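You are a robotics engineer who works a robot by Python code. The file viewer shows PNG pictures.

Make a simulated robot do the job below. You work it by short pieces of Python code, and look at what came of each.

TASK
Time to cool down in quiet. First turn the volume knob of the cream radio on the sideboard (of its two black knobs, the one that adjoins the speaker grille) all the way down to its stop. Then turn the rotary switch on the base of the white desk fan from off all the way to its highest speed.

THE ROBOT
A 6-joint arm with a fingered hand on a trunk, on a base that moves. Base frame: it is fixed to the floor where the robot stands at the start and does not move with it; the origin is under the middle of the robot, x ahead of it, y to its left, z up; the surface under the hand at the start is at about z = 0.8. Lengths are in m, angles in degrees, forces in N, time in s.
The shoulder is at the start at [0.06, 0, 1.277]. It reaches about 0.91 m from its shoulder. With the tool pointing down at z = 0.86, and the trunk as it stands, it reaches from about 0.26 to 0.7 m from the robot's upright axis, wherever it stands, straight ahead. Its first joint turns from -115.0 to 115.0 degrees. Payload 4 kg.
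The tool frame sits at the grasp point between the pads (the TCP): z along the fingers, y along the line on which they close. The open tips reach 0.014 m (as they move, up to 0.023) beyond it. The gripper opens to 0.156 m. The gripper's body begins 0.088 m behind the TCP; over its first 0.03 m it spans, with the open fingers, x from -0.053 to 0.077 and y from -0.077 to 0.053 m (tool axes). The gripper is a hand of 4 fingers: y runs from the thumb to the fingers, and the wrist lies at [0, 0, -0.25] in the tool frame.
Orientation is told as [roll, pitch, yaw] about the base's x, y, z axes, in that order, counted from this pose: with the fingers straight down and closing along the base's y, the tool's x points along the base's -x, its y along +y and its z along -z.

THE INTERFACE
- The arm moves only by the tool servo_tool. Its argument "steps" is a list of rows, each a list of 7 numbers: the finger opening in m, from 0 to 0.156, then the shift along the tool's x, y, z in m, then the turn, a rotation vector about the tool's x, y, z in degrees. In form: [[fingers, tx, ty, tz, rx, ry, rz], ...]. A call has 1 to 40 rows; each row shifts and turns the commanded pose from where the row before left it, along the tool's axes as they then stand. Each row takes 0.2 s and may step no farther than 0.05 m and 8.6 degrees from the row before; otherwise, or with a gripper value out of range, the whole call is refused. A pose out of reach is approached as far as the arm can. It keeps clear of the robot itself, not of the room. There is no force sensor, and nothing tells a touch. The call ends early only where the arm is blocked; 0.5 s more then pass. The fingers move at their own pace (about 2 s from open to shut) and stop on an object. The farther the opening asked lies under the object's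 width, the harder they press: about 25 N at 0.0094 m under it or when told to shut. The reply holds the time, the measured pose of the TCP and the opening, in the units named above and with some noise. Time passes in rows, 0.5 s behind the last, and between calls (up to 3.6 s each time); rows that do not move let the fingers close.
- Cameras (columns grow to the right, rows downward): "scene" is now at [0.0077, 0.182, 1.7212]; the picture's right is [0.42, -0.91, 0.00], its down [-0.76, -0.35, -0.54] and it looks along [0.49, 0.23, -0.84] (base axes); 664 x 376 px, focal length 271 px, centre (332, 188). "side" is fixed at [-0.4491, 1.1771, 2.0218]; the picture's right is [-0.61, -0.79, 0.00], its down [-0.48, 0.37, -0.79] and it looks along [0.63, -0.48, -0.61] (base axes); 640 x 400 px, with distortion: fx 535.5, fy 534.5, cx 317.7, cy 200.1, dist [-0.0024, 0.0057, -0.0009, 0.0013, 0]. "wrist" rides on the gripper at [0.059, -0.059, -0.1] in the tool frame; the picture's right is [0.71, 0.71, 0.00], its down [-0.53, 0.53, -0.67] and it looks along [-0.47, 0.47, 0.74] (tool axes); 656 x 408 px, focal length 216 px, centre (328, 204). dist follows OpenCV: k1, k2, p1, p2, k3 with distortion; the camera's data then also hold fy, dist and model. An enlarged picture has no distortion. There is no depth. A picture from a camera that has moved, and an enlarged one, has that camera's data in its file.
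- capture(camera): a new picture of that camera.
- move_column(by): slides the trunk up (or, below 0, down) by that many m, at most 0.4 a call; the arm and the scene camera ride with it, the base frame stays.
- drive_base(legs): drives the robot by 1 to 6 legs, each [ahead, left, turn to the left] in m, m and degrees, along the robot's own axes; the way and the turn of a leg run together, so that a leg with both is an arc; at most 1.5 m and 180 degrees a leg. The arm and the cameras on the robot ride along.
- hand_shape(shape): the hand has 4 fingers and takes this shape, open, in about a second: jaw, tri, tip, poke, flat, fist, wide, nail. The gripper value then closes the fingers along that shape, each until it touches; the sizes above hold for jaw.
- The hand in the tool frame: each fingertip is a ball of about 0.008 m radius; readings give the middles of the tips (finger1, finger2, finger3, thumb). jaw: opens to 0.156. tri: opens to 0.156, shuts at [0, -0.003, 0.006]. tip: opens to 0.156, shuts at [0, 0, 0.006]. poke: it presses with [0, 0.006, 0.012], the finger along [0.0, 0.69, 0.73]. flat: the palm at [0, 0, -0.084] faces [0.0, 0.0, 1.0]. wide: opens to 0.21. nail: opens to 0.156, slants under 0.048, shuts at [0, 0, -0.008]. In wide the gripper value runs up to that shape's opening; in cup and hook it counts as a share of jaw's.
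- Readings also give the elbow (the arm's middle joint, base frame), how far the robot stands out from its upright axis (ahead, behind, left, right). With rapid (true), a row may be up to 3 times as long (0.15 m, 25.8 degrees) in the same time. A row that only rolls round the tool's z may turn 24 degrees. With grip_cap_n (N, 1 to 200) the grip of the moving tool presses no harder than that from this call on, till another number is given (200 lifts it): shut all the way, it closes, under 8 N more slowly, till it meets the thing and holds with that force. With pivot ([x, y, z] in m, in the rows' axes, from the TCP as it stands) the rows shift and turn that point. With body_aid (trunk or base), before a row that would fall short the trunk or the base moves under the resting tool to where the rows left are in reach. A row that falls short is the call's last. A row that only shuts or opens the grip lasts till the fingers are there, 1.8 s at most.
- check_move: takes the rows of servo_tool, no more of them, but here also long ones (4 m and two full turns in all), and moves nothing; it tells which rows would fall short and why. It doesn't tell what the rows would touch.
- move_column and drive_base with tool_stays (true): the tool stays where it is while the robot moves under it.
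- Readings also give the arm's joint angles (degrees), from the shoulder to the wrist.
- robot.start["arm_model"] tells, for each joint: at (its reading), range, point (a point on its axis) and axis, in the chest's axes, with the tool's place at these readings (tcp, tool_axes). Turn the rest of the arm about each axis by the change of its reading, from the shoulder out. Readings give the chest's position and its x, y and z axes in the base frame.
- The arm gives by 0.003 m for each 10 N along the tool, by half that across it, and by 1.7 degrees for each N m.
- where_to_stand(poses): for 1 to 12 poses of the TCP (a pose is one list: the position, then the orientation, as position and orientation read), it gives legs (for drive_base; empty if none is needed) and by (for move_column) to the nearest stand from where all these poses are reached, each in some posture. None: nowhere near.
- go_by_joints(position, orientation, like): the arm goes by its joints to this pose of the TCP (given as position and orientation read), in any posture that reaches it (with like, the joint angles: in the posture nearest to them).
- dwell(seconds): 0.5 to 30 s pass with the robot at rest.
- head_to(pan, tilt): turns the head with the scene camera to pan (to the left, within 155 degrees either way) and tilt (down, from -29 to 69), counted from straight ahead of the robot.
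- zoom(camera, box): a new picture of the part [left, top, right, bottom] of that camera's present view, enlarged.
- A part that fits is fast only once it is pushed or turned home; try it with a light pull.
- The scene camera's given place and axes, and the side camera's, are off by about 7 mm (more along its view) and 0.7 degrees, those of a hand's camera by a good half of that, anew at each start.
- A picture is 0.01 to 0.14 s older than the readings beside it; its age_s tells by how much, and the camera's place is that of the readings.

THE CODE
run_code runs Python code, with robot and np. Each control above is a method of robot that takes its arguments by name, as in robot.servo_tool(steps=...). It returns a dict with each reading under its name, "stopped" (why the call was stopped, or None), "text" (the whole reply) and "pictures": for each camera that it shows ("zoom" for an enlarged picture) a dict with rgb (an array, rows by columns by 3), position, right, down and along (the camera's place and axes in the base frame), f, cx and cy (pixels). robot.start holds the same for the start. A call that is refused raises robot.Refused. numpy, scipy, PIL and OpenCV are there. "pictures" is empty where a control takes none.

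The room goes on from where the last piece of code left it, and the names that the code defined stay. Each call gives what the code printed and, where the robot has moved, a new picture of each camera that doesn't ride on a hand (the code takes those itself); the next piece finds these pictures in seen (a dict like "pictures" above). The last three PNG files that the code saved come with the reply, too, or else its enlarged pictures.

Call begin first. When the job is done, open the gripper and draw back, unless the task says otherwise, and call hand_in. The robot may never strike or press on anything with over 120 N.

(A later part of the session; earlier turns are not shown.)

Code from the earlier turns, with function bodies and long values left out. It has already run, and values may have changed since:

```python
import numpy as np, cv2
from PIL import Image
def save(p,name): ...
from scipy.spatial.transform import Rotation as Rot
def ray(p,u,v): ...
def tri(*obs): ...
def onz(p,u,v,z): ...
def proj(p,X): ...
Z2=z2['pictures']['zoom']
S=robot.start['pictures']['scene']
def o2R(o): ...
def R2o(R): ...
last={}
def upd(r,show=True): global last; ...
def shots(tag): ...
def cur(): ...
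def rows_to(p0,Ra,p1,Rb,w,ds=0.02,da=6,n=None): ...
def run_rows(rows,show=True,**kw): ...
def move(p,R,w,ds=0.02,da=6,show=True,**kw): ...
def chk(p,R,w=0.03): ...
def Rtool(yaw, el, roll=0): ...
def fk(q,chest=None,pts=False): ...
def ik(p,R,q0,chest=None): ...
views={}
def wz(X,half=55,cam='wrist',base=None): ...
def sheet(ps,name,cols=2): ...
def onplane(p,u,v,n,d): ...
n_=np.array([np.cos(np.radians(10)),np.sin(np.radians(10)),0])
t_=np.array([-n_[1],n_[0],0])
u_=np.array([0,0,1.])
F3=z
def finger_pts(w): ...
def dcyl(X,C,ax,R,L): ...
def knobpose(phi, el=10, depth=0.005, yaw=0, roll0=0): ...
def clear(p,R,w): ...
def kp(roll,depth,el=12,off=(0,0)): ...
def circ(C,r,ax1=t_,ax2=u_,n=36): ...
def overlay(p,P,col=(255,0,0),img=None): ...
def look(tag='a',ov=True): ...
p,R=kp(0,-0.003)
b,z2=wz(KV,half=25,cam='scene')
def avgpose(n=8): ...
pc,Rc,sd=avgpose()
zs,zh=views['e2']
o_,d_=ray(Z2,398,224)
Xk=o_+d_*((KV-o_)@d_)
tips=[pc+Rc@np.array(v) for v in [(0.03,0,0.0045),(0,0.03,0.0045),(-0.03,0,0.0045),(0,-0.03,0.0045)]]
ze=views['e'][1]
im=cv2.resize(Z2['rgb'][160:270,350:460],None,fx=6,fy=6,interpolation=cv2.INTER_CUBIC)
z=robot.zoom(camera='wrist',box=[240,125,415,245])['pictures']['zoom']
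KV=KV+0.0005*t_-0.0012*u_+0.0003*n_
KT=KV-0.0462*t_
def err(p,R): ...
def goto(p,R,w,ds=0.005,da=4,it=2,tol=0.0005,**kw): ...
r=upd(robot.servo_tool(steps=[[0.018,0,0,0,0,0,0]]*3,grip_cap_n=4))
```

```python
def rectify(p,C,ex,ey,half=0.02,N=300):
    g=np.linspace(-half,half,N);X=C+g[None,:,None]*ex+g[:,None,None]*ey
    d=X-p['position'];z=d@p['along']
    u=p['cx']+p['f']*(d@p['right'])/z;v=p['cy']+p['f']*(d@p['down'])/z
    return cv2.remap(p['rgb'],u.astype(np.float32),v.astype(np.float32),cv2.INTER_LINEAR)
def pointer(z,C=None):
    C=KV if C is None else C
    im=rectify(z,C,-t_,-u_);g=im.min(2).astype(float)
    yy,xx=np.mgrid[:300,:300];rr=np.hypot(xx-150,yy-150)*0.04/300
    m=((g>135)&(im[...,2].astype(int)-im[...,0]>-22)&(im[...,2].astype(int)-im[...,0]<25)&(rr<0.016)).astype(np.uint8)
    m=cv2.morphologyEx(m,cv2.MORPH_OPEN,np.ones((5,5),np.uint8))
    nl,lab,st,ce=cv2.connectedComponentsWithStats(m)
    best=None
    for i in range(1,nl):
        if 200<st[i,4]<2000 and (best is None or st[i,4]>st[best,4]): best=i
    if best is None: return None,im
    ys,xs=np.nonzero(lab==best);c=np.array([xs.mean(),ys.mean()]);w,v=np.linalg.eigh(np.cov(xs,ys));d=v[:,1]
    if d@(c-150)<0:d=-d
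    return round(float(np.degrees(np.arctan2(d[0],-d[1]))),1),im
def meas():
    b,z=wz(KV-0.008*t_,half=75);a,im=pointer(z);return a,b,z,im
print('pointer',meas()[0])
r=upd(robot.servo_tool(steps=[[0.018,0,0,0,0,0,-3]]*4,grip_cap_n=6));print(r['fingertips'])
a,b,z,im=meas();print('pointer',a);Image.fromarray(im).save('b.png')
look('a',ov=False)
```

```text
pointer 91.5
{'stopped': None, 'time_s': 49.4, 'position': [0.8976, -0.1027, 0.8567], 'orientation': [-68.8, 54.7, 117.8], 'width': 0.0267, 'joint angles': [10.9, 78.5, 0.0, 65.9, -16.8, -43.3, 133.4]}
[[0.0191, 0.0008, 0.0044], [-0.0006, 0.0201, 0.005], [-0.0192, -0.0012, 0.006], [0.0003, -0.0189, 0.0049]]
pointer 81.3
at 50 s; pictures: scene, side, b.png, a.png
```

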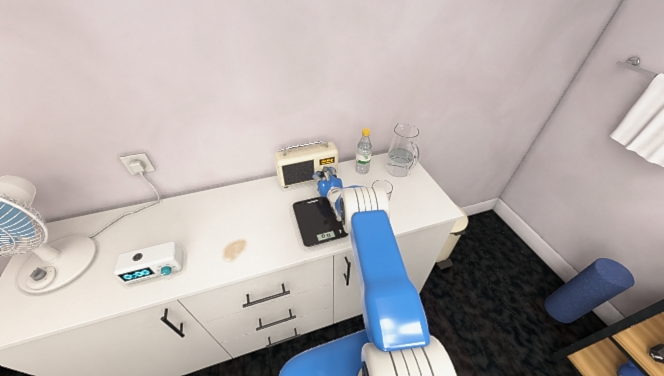

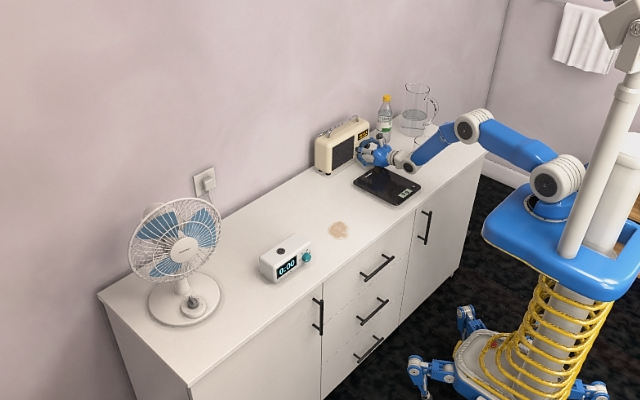

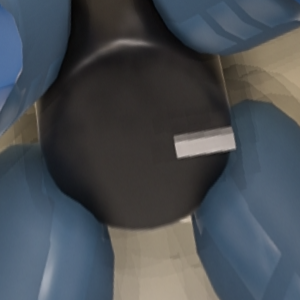

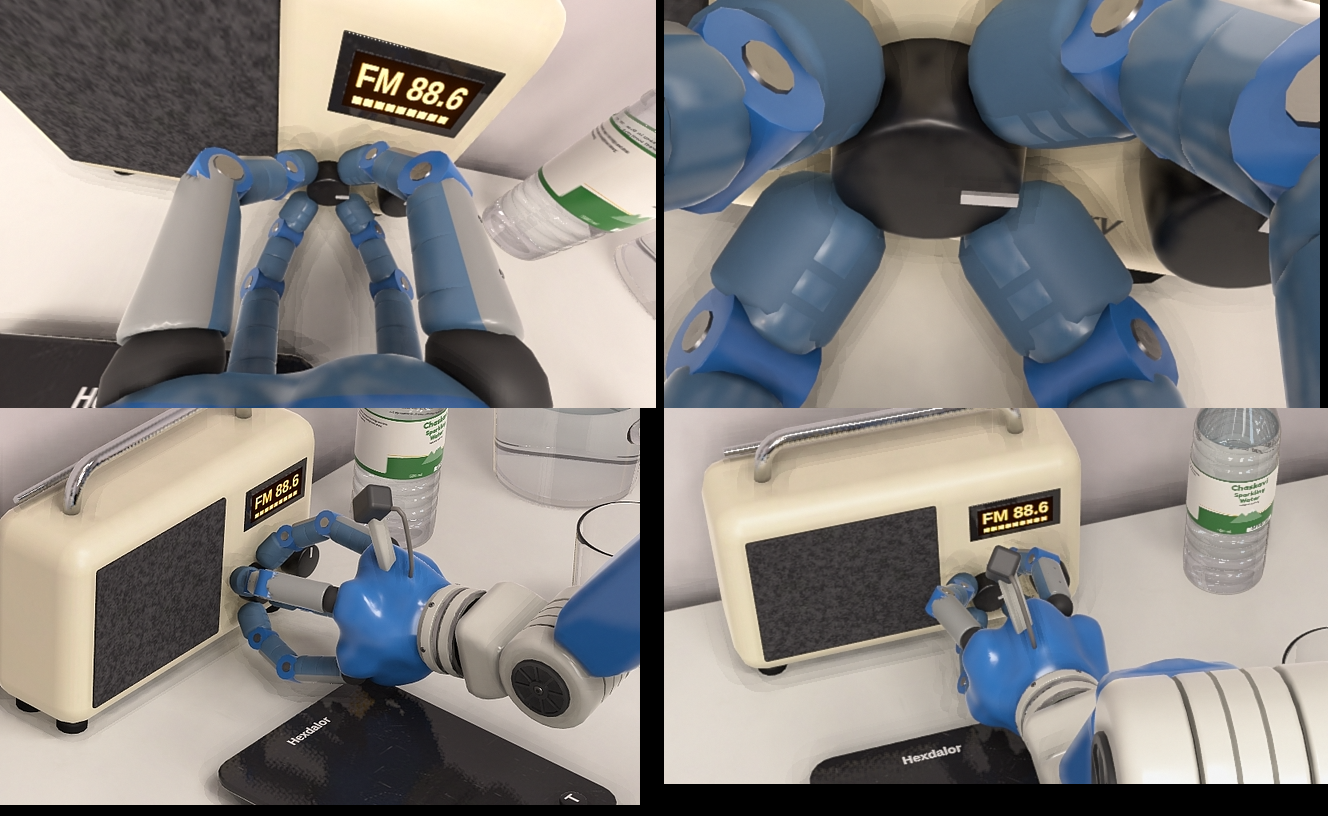

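```python
def roll_now():
    return round(float(np.degrees(Rot.from_matrix(Rtool(10,12,0).T@cur()[1]).as_rotvec())[2]),1)
def state(tag):
    print(tag,'roll',roll_now(),'err',err(*kp(roll_now(),0.0035))[0],'w',last['width'],[round(float(np.hypot(f[0],f[1])),4) for f in last['fingertips']],last['stopped'])
def release_back(d=22):
    upd(robot.servo_tool(steps=[[0.034,0,0,0,0,0,0]]*2+[[0.034,0,0,0,0,0,d/4]]*4),False);state('open')
def grip_turn(d=22,cap=6):
    upd(robot.servo_tool(steps=[[0.018,0,0,0,0,0,0]]*3,grip_cap_n=cap),False);state('shut')
    upd(robot.servo_tool(steps=[[0.018,0,0,0,0,0,-d/6]]*6),False);state('turned')
release_back();print('pointer',meas()[0]);look('a',ov=False)
grip_turn();print('pointer',meas()[0]);look('b',ov=False)
```

```text
open roll 10.3 err [-1.4 -0.4  1.1] w 0.0352 [0.0239, 0.0235, 0.0221, 0.0223] None
pointer 81.0
shut roll 10.4 err [-1.4 -0.8  0.6] w 0.0253 [0.021, 0.0199, 0.0182, 0.0183] None
turned roll -11.7 err [-1.4 -0.4  0.9] w 0.0252 [0.0195, 0.0199, 0.0184, 0.0183] None
pointer 60.8
at 55 s; pictures: scene, side, a.png, b.png
```

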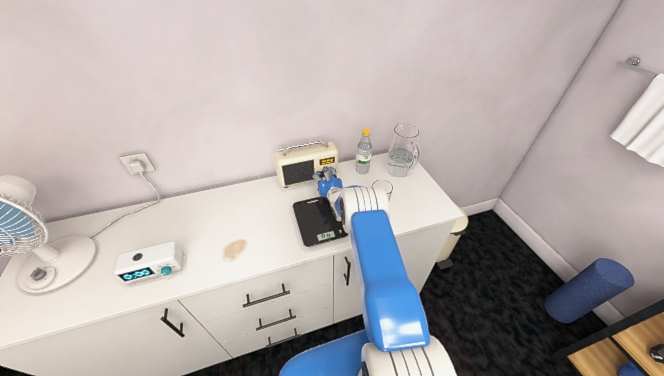

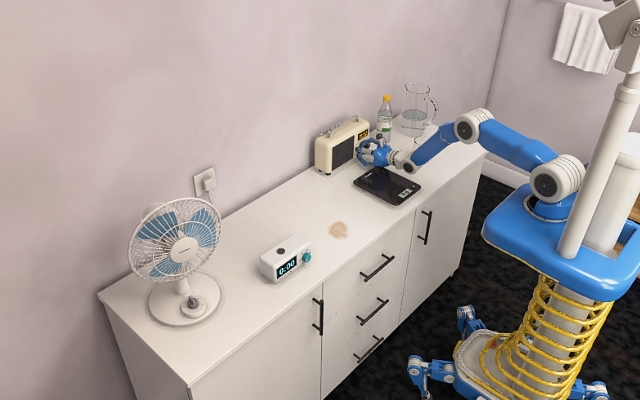

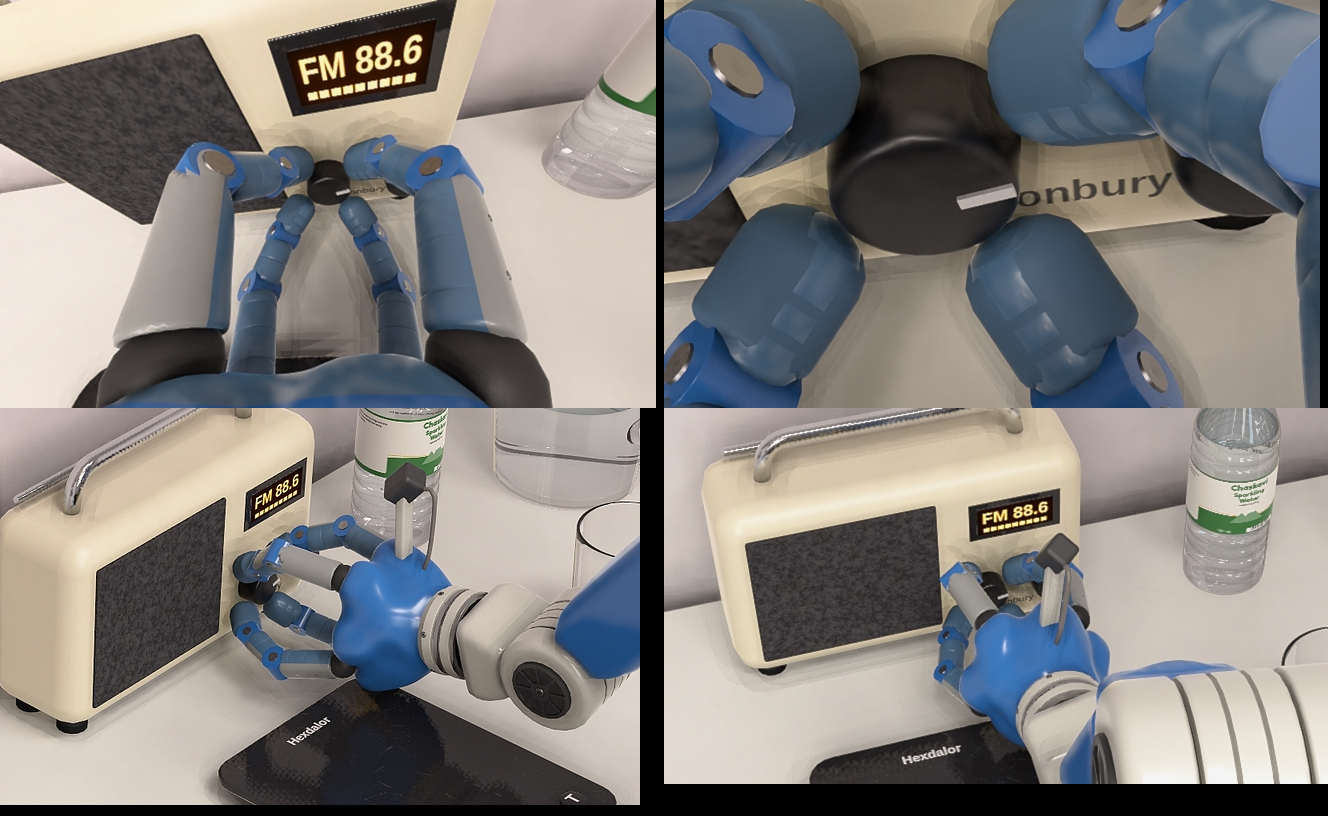

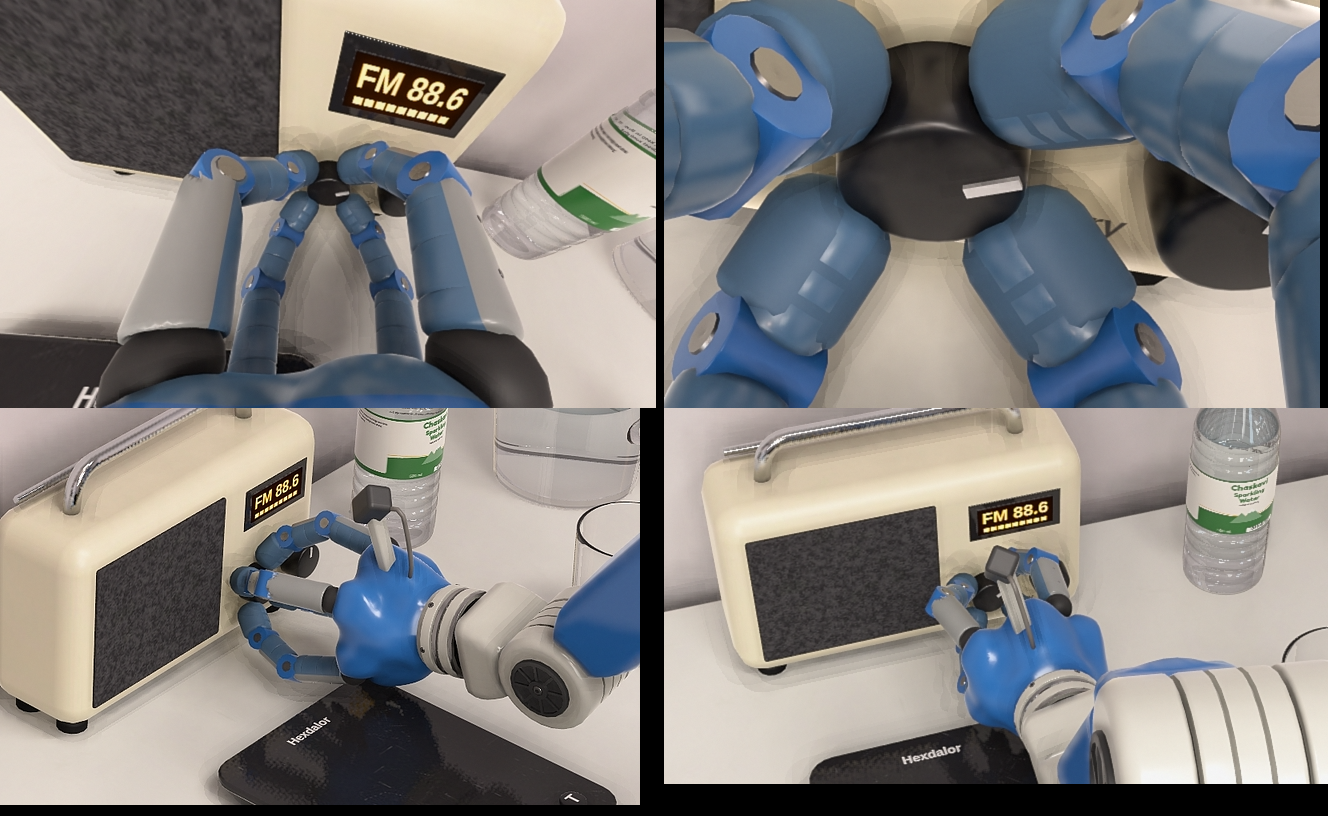

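```python
prev=60.8
for i in range(5):
    release_back();grip_turn()
    a,b,z,im=meas();print('pointer',a)
    if a is None or prev-a<14 or last['stopped']: break
    prev=a
look('a',ov=False)
```

```text
open roll 10.0 err [-0.9 -0.2  0.9] w 0.0323 [0.0248, 0.0242, 0.0229, 0.0216] None
shut roll 10.1 err [-4.4 -1.1 -0.6] w 0.0233 [0.0197, 0.0197, 0.0186, 0.0177] None
turned roll -12.2 err [-4.2 -1.  -0.1] w 0.0229 [0.0197, 0.0197, 0.0183, 0.0185] None
pointer 39.0
open roll 10.1 err [-2.8 -2.1 -0.6] w 0.0322 [0.027, 0.0245, 0.0239, 0.022] None
shut roll 10.1 err [-3.1 -2.   0.5] w 0.024 [0.0207, 0.02, 0.018, 0.0176] None
turned roll -11.7 err [-3.  -1.8  1. ] w 0.0249 [0.0207, 0.02, 0.0187, 0.0176] None
pointer 18.8
open roll 10.2 err [-1.5 -2.2  0.8] w 0.0337 [0.0261, 0.0245, 0.0226, 0.023] None
shut roll 10.2 err [-1.9 -1.5  0.9] w 0.0254 [0.0211, 0.0202, 0.0178, 0.0197] None
turned roll -11.7 err [-1.9 -1.3  1.3] w 0.0254 [0.0208, 0.02, 0.0178, 0.0197] None
pointer -0.1
open roll 10.1 err [-1.3 -0.2  0.5] w 0.0328 [0.0261, 0.0238, 0.0215, 0.0219] None
shut roll 9.9 err [-1.5 -0.   0.9] w 0.0244 [0.0209, 0.0192, 0.0181, 0.019] None
turned roll -11.8 err [-3.1 -2.   0.2] w 0.0256 [0.0209, 0.0191, 0.0174, 0.019] None
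pointer -0.0
at 77 s; pictures: scene, side, a.png
```

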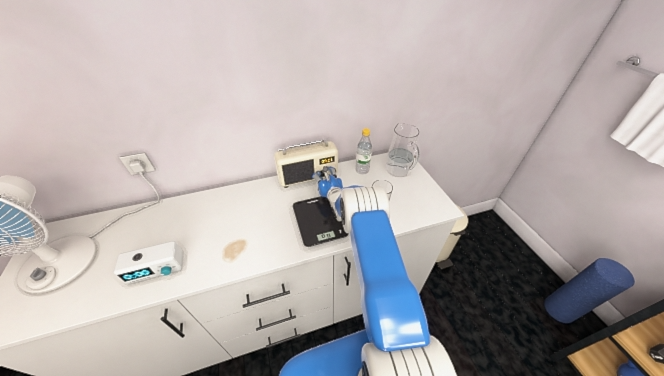

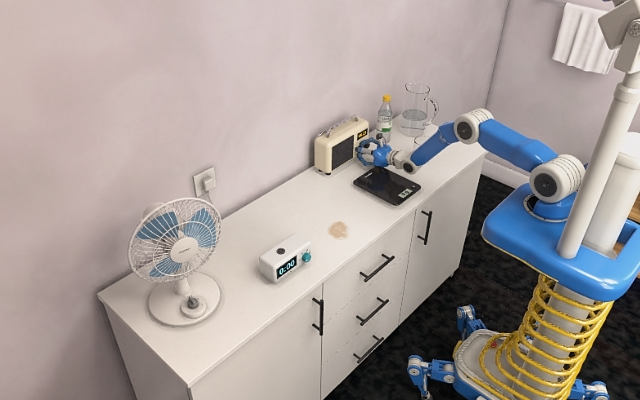

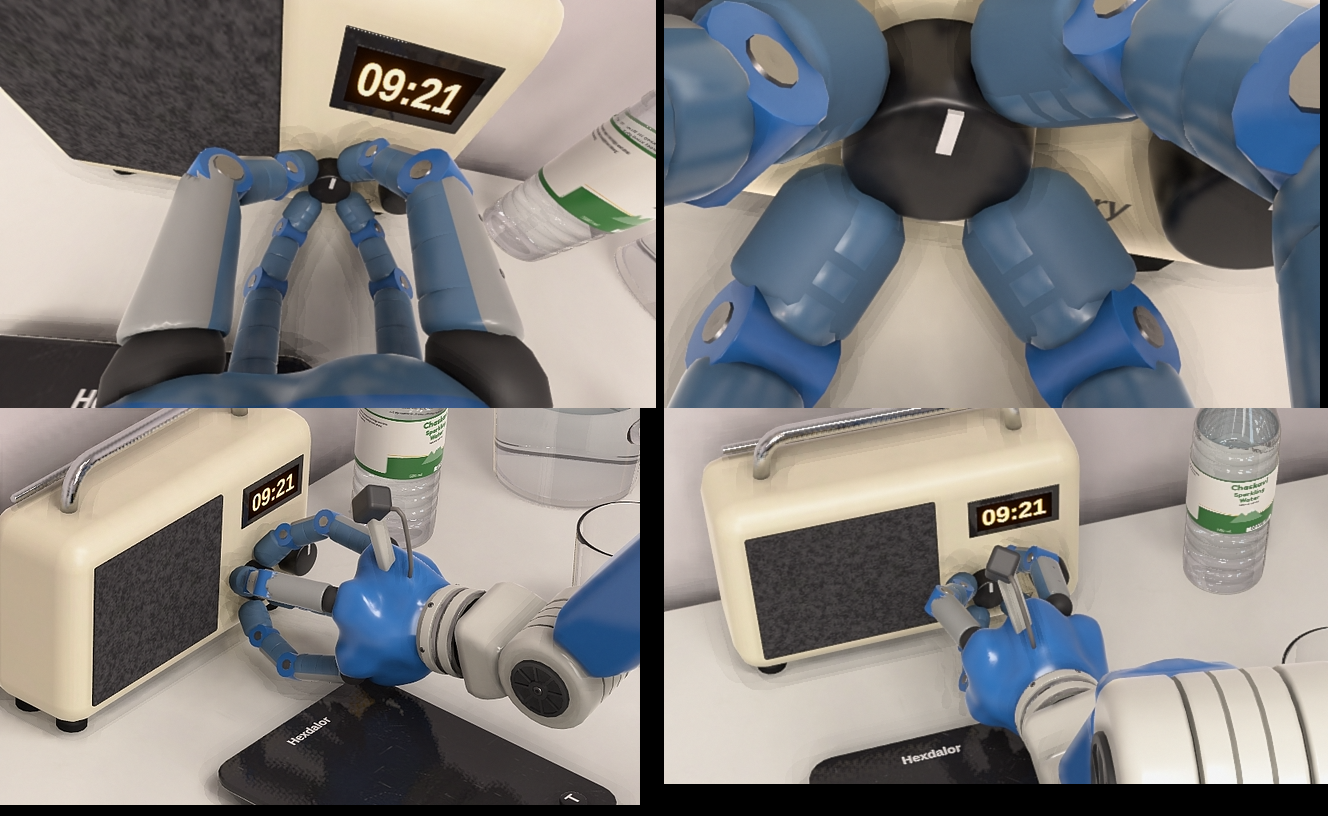

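```python
upd(robot.servo_tool(steps=[[0.037,0,0,0,0,0,0]]*4),False);state('open')
p,R=cur()
move(p-n_*0.012+u_*0.002,R,0.037,ds=0.004)
move(p-n_*0.03+u_*0.02,R,0.037,ds=0.006)
move(p-n_*0.07+u_*0.05,Rtool(10,12,0),0.07,ds=0.012)
b,z=wz(KV-0.02*t_+0.015*u_,half=80);print('vol',pointer(z)[0],'tune',pointer(z,KT)[0])
_,s=wz(KV-0.03*n_,half=54,cam='side')
sheet([b,z,s,F3],'a.png')
```

```text
open roll -11.9 err [-1.9 -0.9 -1.2] w 0.0372 [0.0271, 0.025, 0.0225, 0.0241] None
{'stopped': None, 'time_s': 79.7, 'position': [0.8872, -0.1028, 0.8605], 'orientation': [-68.9, 55.0, 117.7], 'width': 0.0377, 'joint angles': [11.2, 76.5, 0.0, 69.9, -16.6, -45.6, 132.4]}
{'stopped': None, 'time_s': 81.8, 'position': [0.867, -0.1069, 0.8772], 'orientation': [-69.0, 55.1, 117.9], 'width': 0.0377, 'joint angles': [11.7, 71.2, 0.0, 78.4, -16.5, -48.6, 131.6]}
{'stopped': None, 'time_s': 83.3, 'position': [0.8294, -0.1138, 0.9091], 'orientation': [-72.9, 43.9, 112.0], 'width': 0.0703, 'joint angles': [12.6, 61.9, 0.0, 92.1, -16.3, -52.6, 142.1]}
vol 0.2 tune -0.2
at 83 s; pictures: scene, side, a.png
```

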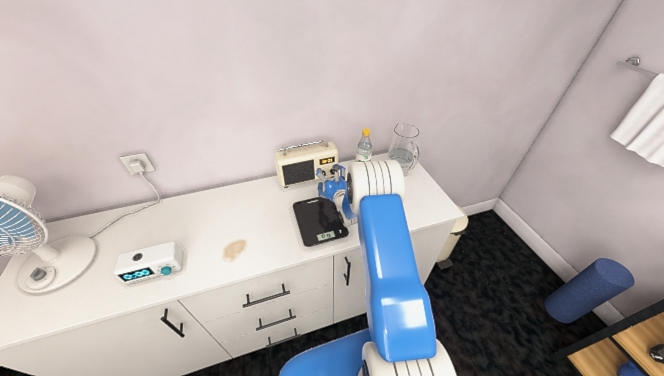

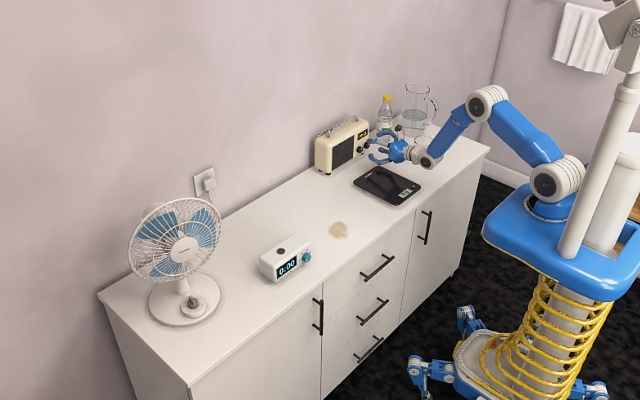

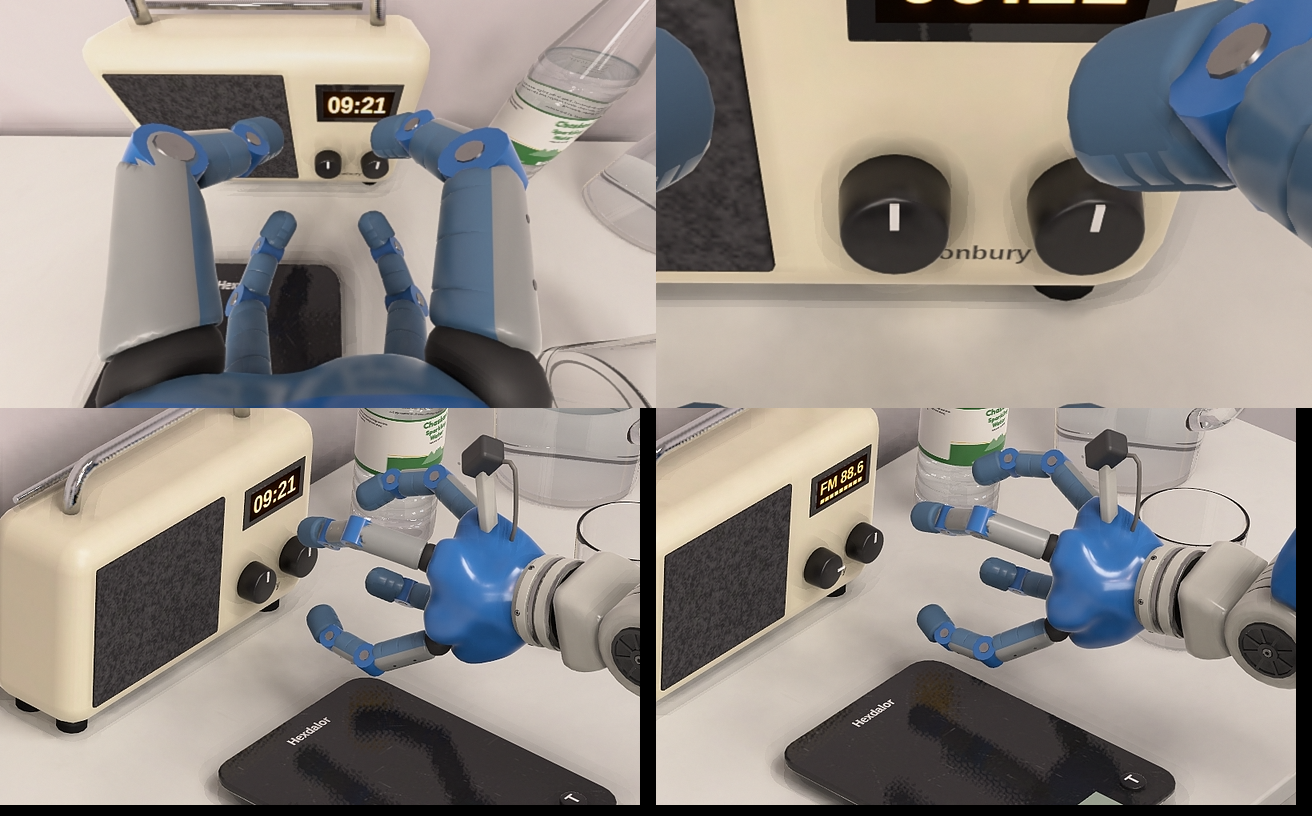

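```python
move([0.74,-0.14,1.02],Rtool(10,12,0),0.07)
r=upd(robot.move_column(by=0.13))
r=upd(robot.head_to(pan=70,tilt=55),False)
H1=robot.capture(camera='scene')['pictures']['scene'];save(H1,'a.png')
def nt(X): return np.round([X@n_,X@t_,X[2]],4)
for uv in [(200,215),(130,170),(0,195),(50,315)]: print(uv,nt(onz(S,*uv,0)))
print('robot',nt(np.r_[last['robot x, y, heading'][:2],0]),'tcp',nt(cur()[0]))
```

```text
{'stopped': None, 'time_s': 86.1, 'position': [0.7396, -0.1417, 1.0213], 'orientation': [-73.3, 43.5, 111.8], 'width': 0.0703, 'joint angles': [17.2, 35.9, 0.0, 119.5, -21.6, -54.8, 144.3]}
{'stopped': None, 'time_s': 88.3, 'position': [0.7404, -0.1405, 1.1493], 'orientation': [-73.3, 43.5, 112.0], 'width': 0.0703, 'joint angles': [17.2, 36.1, 0.0, 119.4, -21.5, -54.9, 144.3]}
(200, 215) [0.6569 1.3119 0.    ]
(130, 170) [0.8744 2.0515 0.    ]
(0, 195) [0.4276 2.8383 0.    ]
(50, 315) [-0.1499  1.8225  0.    ]
robot [ 0.0272 -0.1479  0.    ] tcp [ 0.7042 -0.2664  1.1505]
at 90 s; pictures: scene, side, a.png
```

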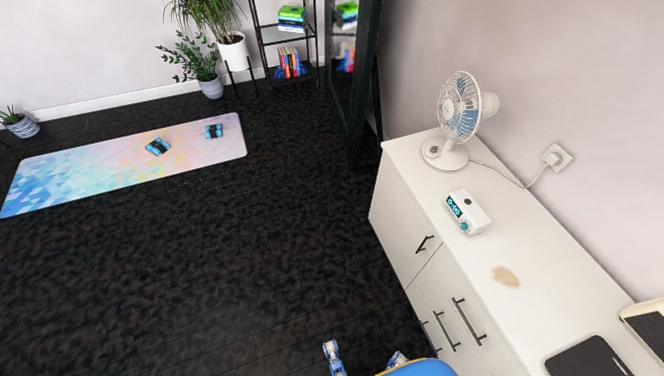

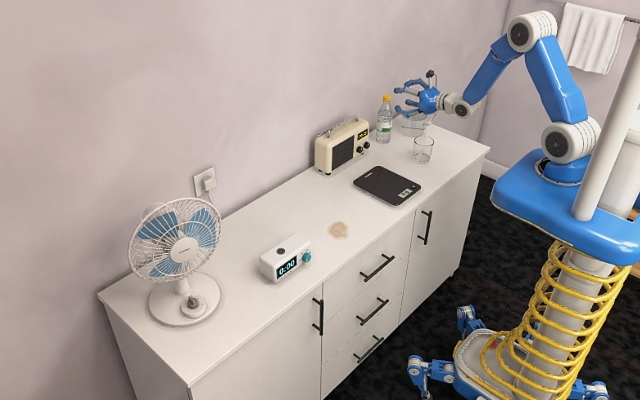

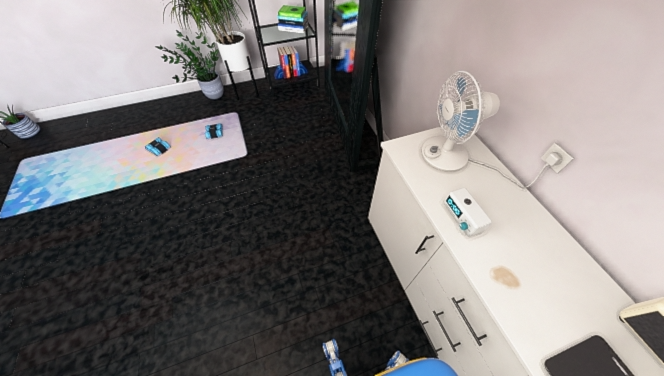

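```python
FK=np.array([0.595,0.815,0.85])
b,z=wz(FK+[0.03,0,0.13],half=110,cam='scene');H2=z;save(z,'a.png')
b,z=wz(FK+[0.0,0,0.02],half=55,cam='scene');H3=z;save(z,'b.png')
r=upd(robot.head_to(pan=145,tilt=55),False)
```

```text
at 92 s; pictures: scene, side, a.png, b.png
```

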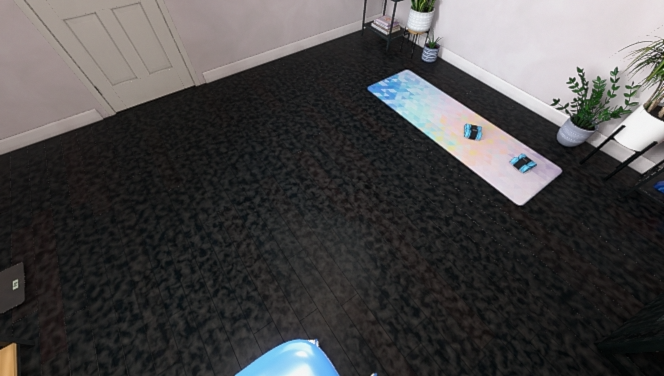

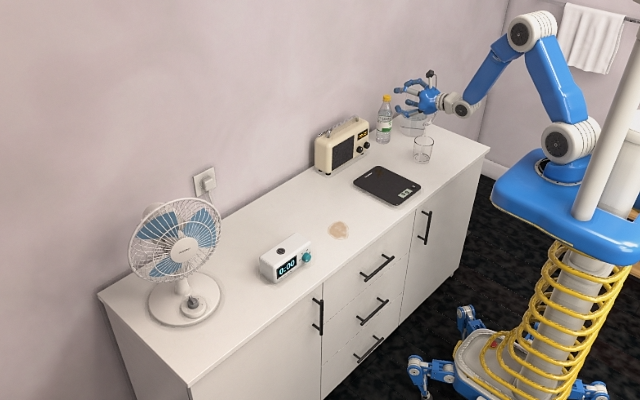

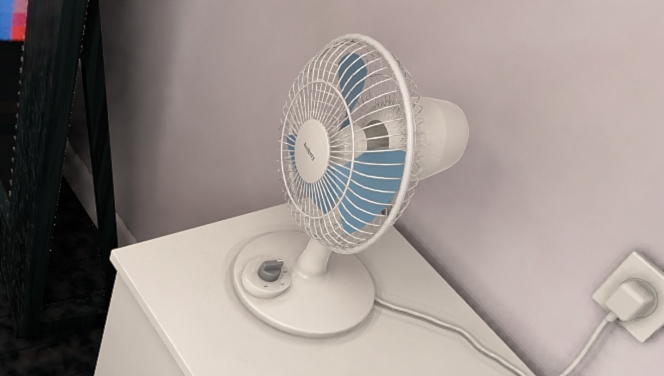

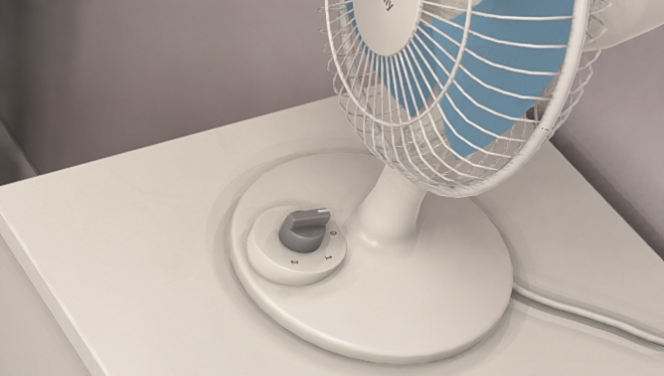

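```python
r=upd(robot.head_to(pan=0,tilt=50),False)
r=upd(robot.drive_base(legs=[[0,0.25,0],[-0.14,0.25,0],[0,0.27,0]]));print(r['robot x, y, heading'],nt(cur()[0]))
b,z=wz(FK+[0.03,0,0.13],half=110,cam='scene');H4=z;save(z,'a.png')
b,z=wz(FK+[0.0,0,0.02],half=55,cam='scene');H5=z;save(z,'b.png')
```

```text
{'stopped': None, 'time_s': 106.3, 'position': [0.4728, 0.6015, 1.1501], 'orientation': [-73.2, 43.4, 112.1], 'width': 0.0705, 'joint angles': [17.2, 36.0, 0.0, 119.5, -21.5, -54.8, 144.2]}
[-0.216, 0.5988, 9.6] [0.5701 0.5103 1.1501]
at 106 s; pictures: scene, side, a.png, b.png
```

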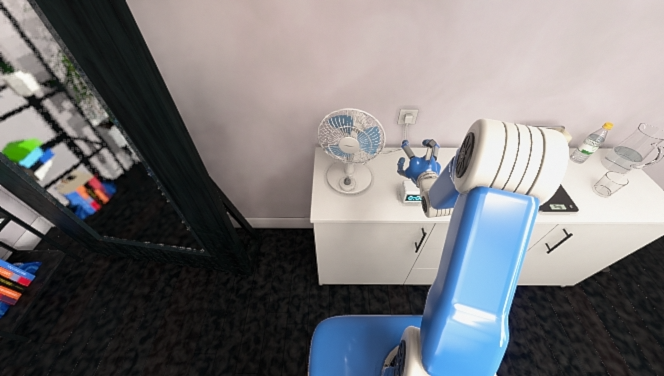

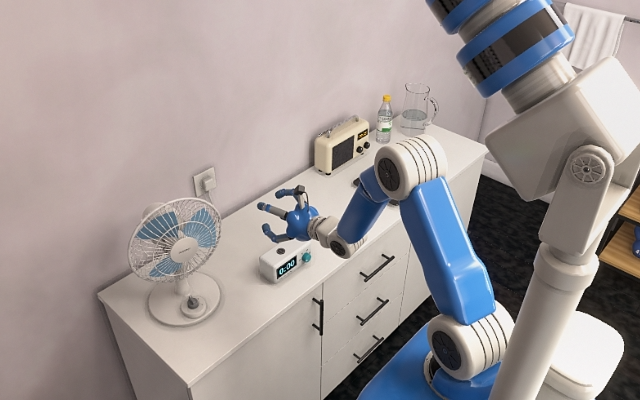

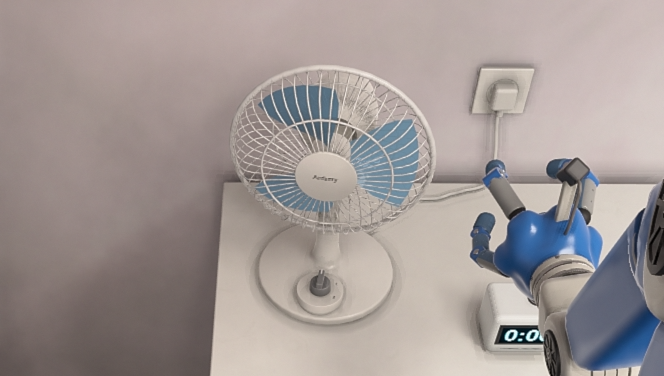

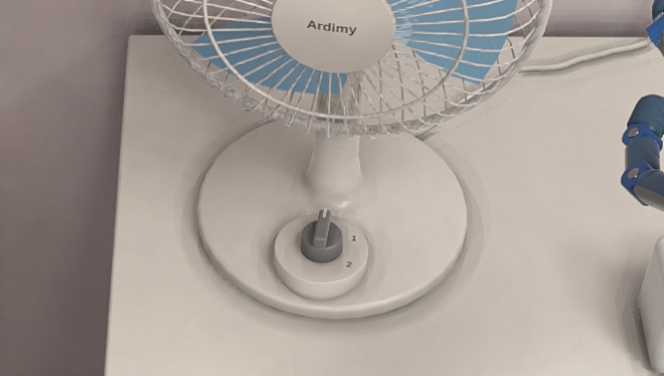

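```python
def P(n,t,z): return n*n_+t*t_+z*u_
print('tip',[nt(x) if i==0 else x for i,x in enumerate(tri((H5,325,209),(H3,328,211)))])
print('hub',[nt(x) if i==0 else x for i,x in enumerate(tri((H4,325,178),(H2,309,151)))])
print('2',[nt(x) if i==0 else x for i,x in enumerate(tri((H5,349,264),(H3,294,262)))])
print('1',[nt(x) if i==0 else x for i,x in enumerate(tri((H5,354,238),(H3,328,257)))])
r=upd(robot.move_column(by=-0.1,tool_stays=True))
for p,R in [(P(0.58,0.60,1.0),Rtool(35,10,0)),(P(0.58,0.70,0.97),Rtool(10,10,0)),(P(0.60,0.82,0.97),Rtool(-20,10,0))]:
    print(ik(p,R,last['joint angles']))
```

```text
tip [array([0.7371, 0.7027, 0.8385]), [0.0008, 0.0008]]
hub [array([0.7046, 0.7092, 1.0441]), [0.0004, 0.0004]]
2 [array([0.7056, 0.6851, 0.8128]), [0.001, 0.001]]
1 [array([0.7313, 0.68  , 0.8133]), [0.0013, 0.0013]]
{'stopped': None, 'time_s': 108.6, 'position': [0.4707, 0.6019, 1.1514], 'orientation': [-73.2, 43.5, 112.1], 'width': 0.0705, 'joint angles': [17.2, 20.6, 0.0, 121.0, -26.6, -42.0, 151.8]}
(array([ 17.6,  49. ,   0. , 108.9, -48.1, -64.4, 151.5]), np.float64(0.0))
(array([-11.3,  51.3,   0. , 114.3,  11.9, -65.9, 132. ]), np.float64(0.0))
(array([-36.5,  65.8,   0. ,  77.4,  76.6, -67.9,  98.7]), np.float64(0.0))
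at 109 s; pictures: scene, side
```

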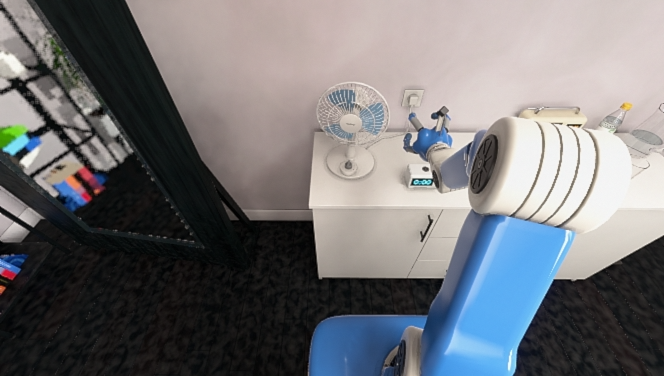

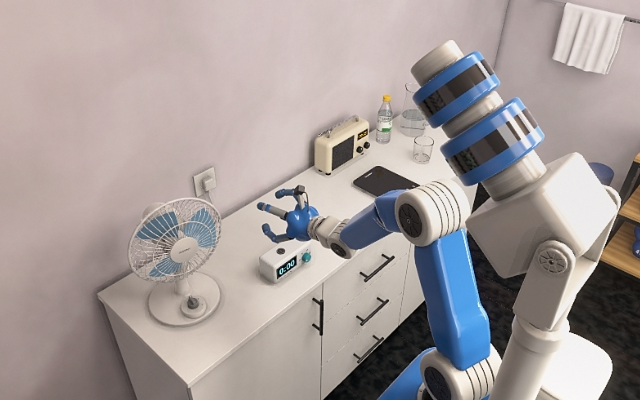

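```python
FK=P(0.715,0.703,0.85)
for tag,p,R in [('a',P(0.60,0.59,0.98),Rtool(45,5,0)),('b',P(0.60,0.70,0.94),Rtool(10,5,0)),('c',P(0.61,0.80,0.95),Rtool(-22,5,0))]:
    move(p,R,0.10)
    upd(robot.dwell(seconds=0.5),False)
    b,z=wz(FK,half=60);views['f'+tag]=(b,z,dict(last));sheet([b,z],tag+'.png')
```

```text
{'stopped': None, 'time_s': 111.8, 'position': [0.4914, 0.684, 0.9775], 'orientation': [-82.7, 44.5, 139.9], 'width': 0.0992, 'joint angles': [21.7, 61.0, 0.0, 92.2, -61.8, -71.0, 158.8]}
{'stopped': None, 'time_s': 114.1, 'position': [0.4688, 0.7942, 0.9411], 'orientation': [-83.3, 44.7, 105.0], 'width': 0.0992, 'joint angles': [-10.6, 61.4, 0.0, 105.6, 10.5, -72.5, 132.8]}
{'stopped': None, 'time_s': 116.2, 'position': [0.4616, 0.8937, 0.9504], 'orientation': [-83.0, 45.2, 72.8], 'width': 0.0992, 'joint angles': [-34.9, 72.9, 0.0, 71.2, 73.7, -72.5, 100.2]}
at 117 s; pictures: scene, side, a.png, b.png, c.png
```

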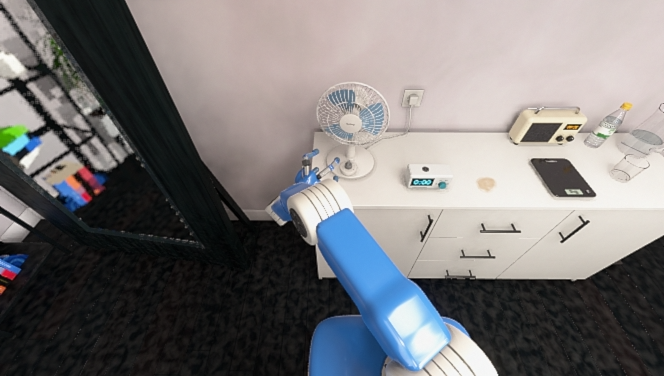

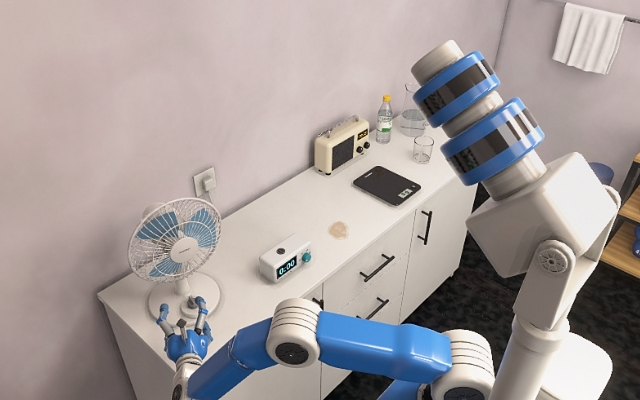

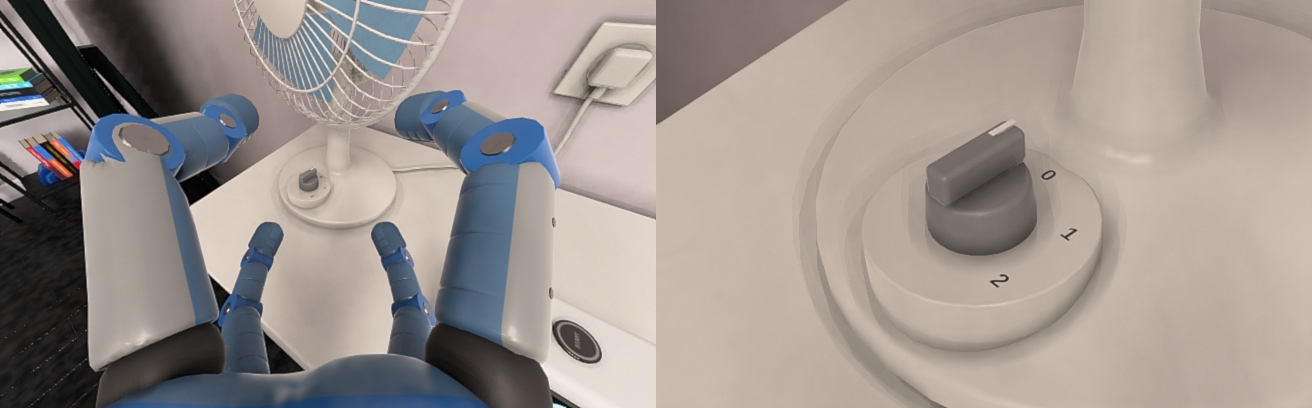

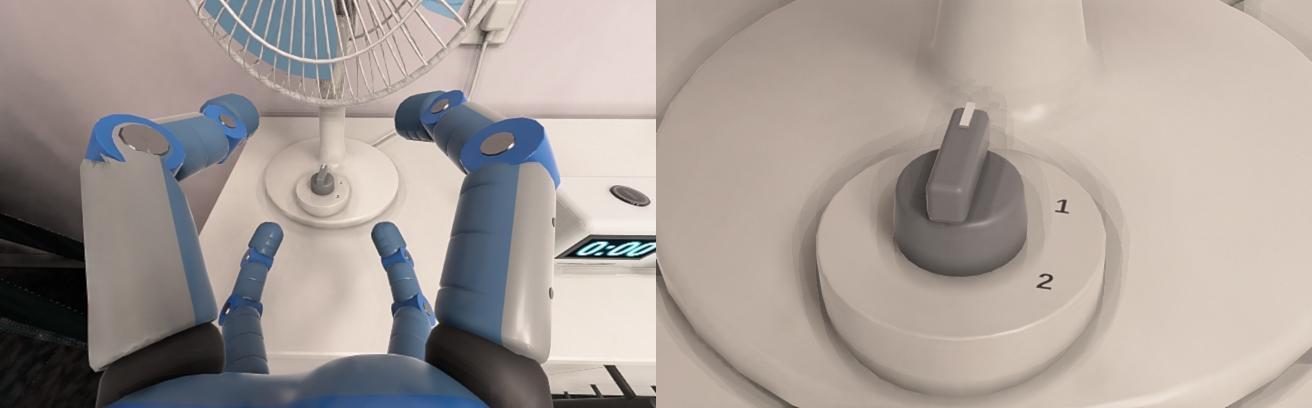

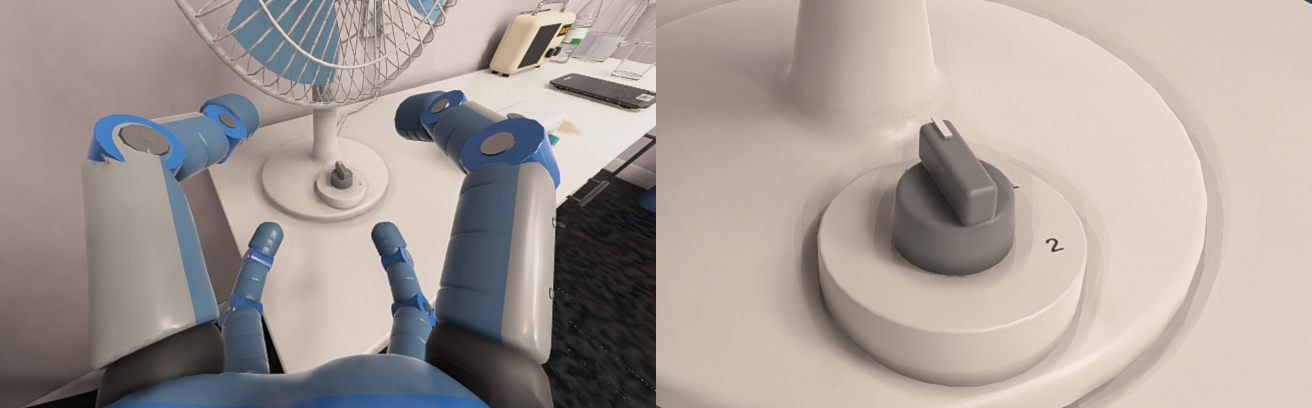

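```python
A,B,Cc=[views['f'+k][1] for k in 'abc'];Aw,Bw,Cw=[views['f'+k][0] for k in 'abc']
pts={'mark_out':[(1013,122),(971,103),(937,117)],'mark_in':[(991,132),(965,124),(946,135)],'2':[(999,281),(1045,281),(1054,245)],'1':[(1069,234),(1062,206),None],
'bar_bot_FR':[(947,207),(963,222),(995,219)],'bar_bot_FL':[(927,194),(928,220),(968,226)]}
Q={}
for k,v in pts.items():
    Q[k],e=tri(*[(c,x[0]-656,x[1]) for c,x in zip((A,B,Cc),v) if x]);print(k,nt(Q[k]),e)
zd=Q['2'][2]
print('0',nt(onz(A,1048-656,175,zd)))
def fitcirc(X):
    X=np.array(X);M=np.c_[2*X[:,:2],np.ones(len(X))];s=np.linalg.lstsq(M,(X[:,:2]**2).sum(1),rcond=None)[0]
    return nt(np.array([s[0],s[1],X[0,2]])),np.sqrt(s[2]+s[0]**2+s[1]**2).round(4)
print('dial A',fitcirc([onz(A,u-656,v,zd) for u,v in [(864,225),(900,285),(970,305),(1060,278),(1101,210),(1060,160)]]))
print('dial B',fitcirc([onz(B,u-656,v,zd) for u,v in [(817,240),(860,313),(955,340),(1060,313),(1105,240),(1050,163),(870,168)]]))
print('dial C',fitcirc([onz(Cc,u-656,v,zd) for u,v in [(819,235),(860,303),(955,332),(1050,303),(1086,240),(1040,172),(870,172)]]))
print('knob base B',fitcirc([onz(B,u-656,v,zd+0.001) for u,v in [(895,235),(915,263),(960,277),(1005,263),(1026,235)]]))
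print('knob base C',fitcirc([onz(Cc,u-656,v,zd+0.001) for u,v in [(892,238),(912,264),(953,275),(995,263),(1013,238)]]))
```

```text
mark_out [0.7332 0.7058 0.8658] [0.0001, 0.0005, 0.0006]
mark_in [0.726  0.7077 0.8656] [0.0004, 0.0008, 0.0006]
2 [0.7023 0.6887 0.8383] [0.0001, 0.0005, 0.0007]
1 [0.7287 0.6839 0.8378] [0.0002, 0.0002]
bar_bot_FR [0.7046 0.7074 0.8542] [0.0001, 0.0003, 0.0003]
bar_bot_FL [0.7052 0.7151 0.8546] [0.0001, 0.0007, 0.0005]
0 [0.7463 0.7041 0.8383]
dial A (array([0.7198, 0.7084, 0.8383]), np.float64(0.0344))
dial B (array([0.7176, 0.7084, 0.8383]), np.float64(0.0346))
dial C (array([0.7202, 0.708 , 0.8383]), np.float64(0.035))
knob base B (array([0.7178, 0.7086, 0.8393]), np.float64(0.0157))
knob base C (array([0.7199, 0.7089, 0.8393]), np.float64(0.0157))
at 117 s; pictures: none, as the robot has not moved
```

```python
ims=[cv2.resize(w['rgb'][0:140,160:490],None,fx=4,fy=4,interpolation=cv2.INTER_CUBIC) for w in (Aw,Bw,Cw)]
for k,im in zip('abc',ims): Image.fromarray(im).save(k+'.png')
```

```text
at 117 s; pictures: a.png, b.png, c.png
```

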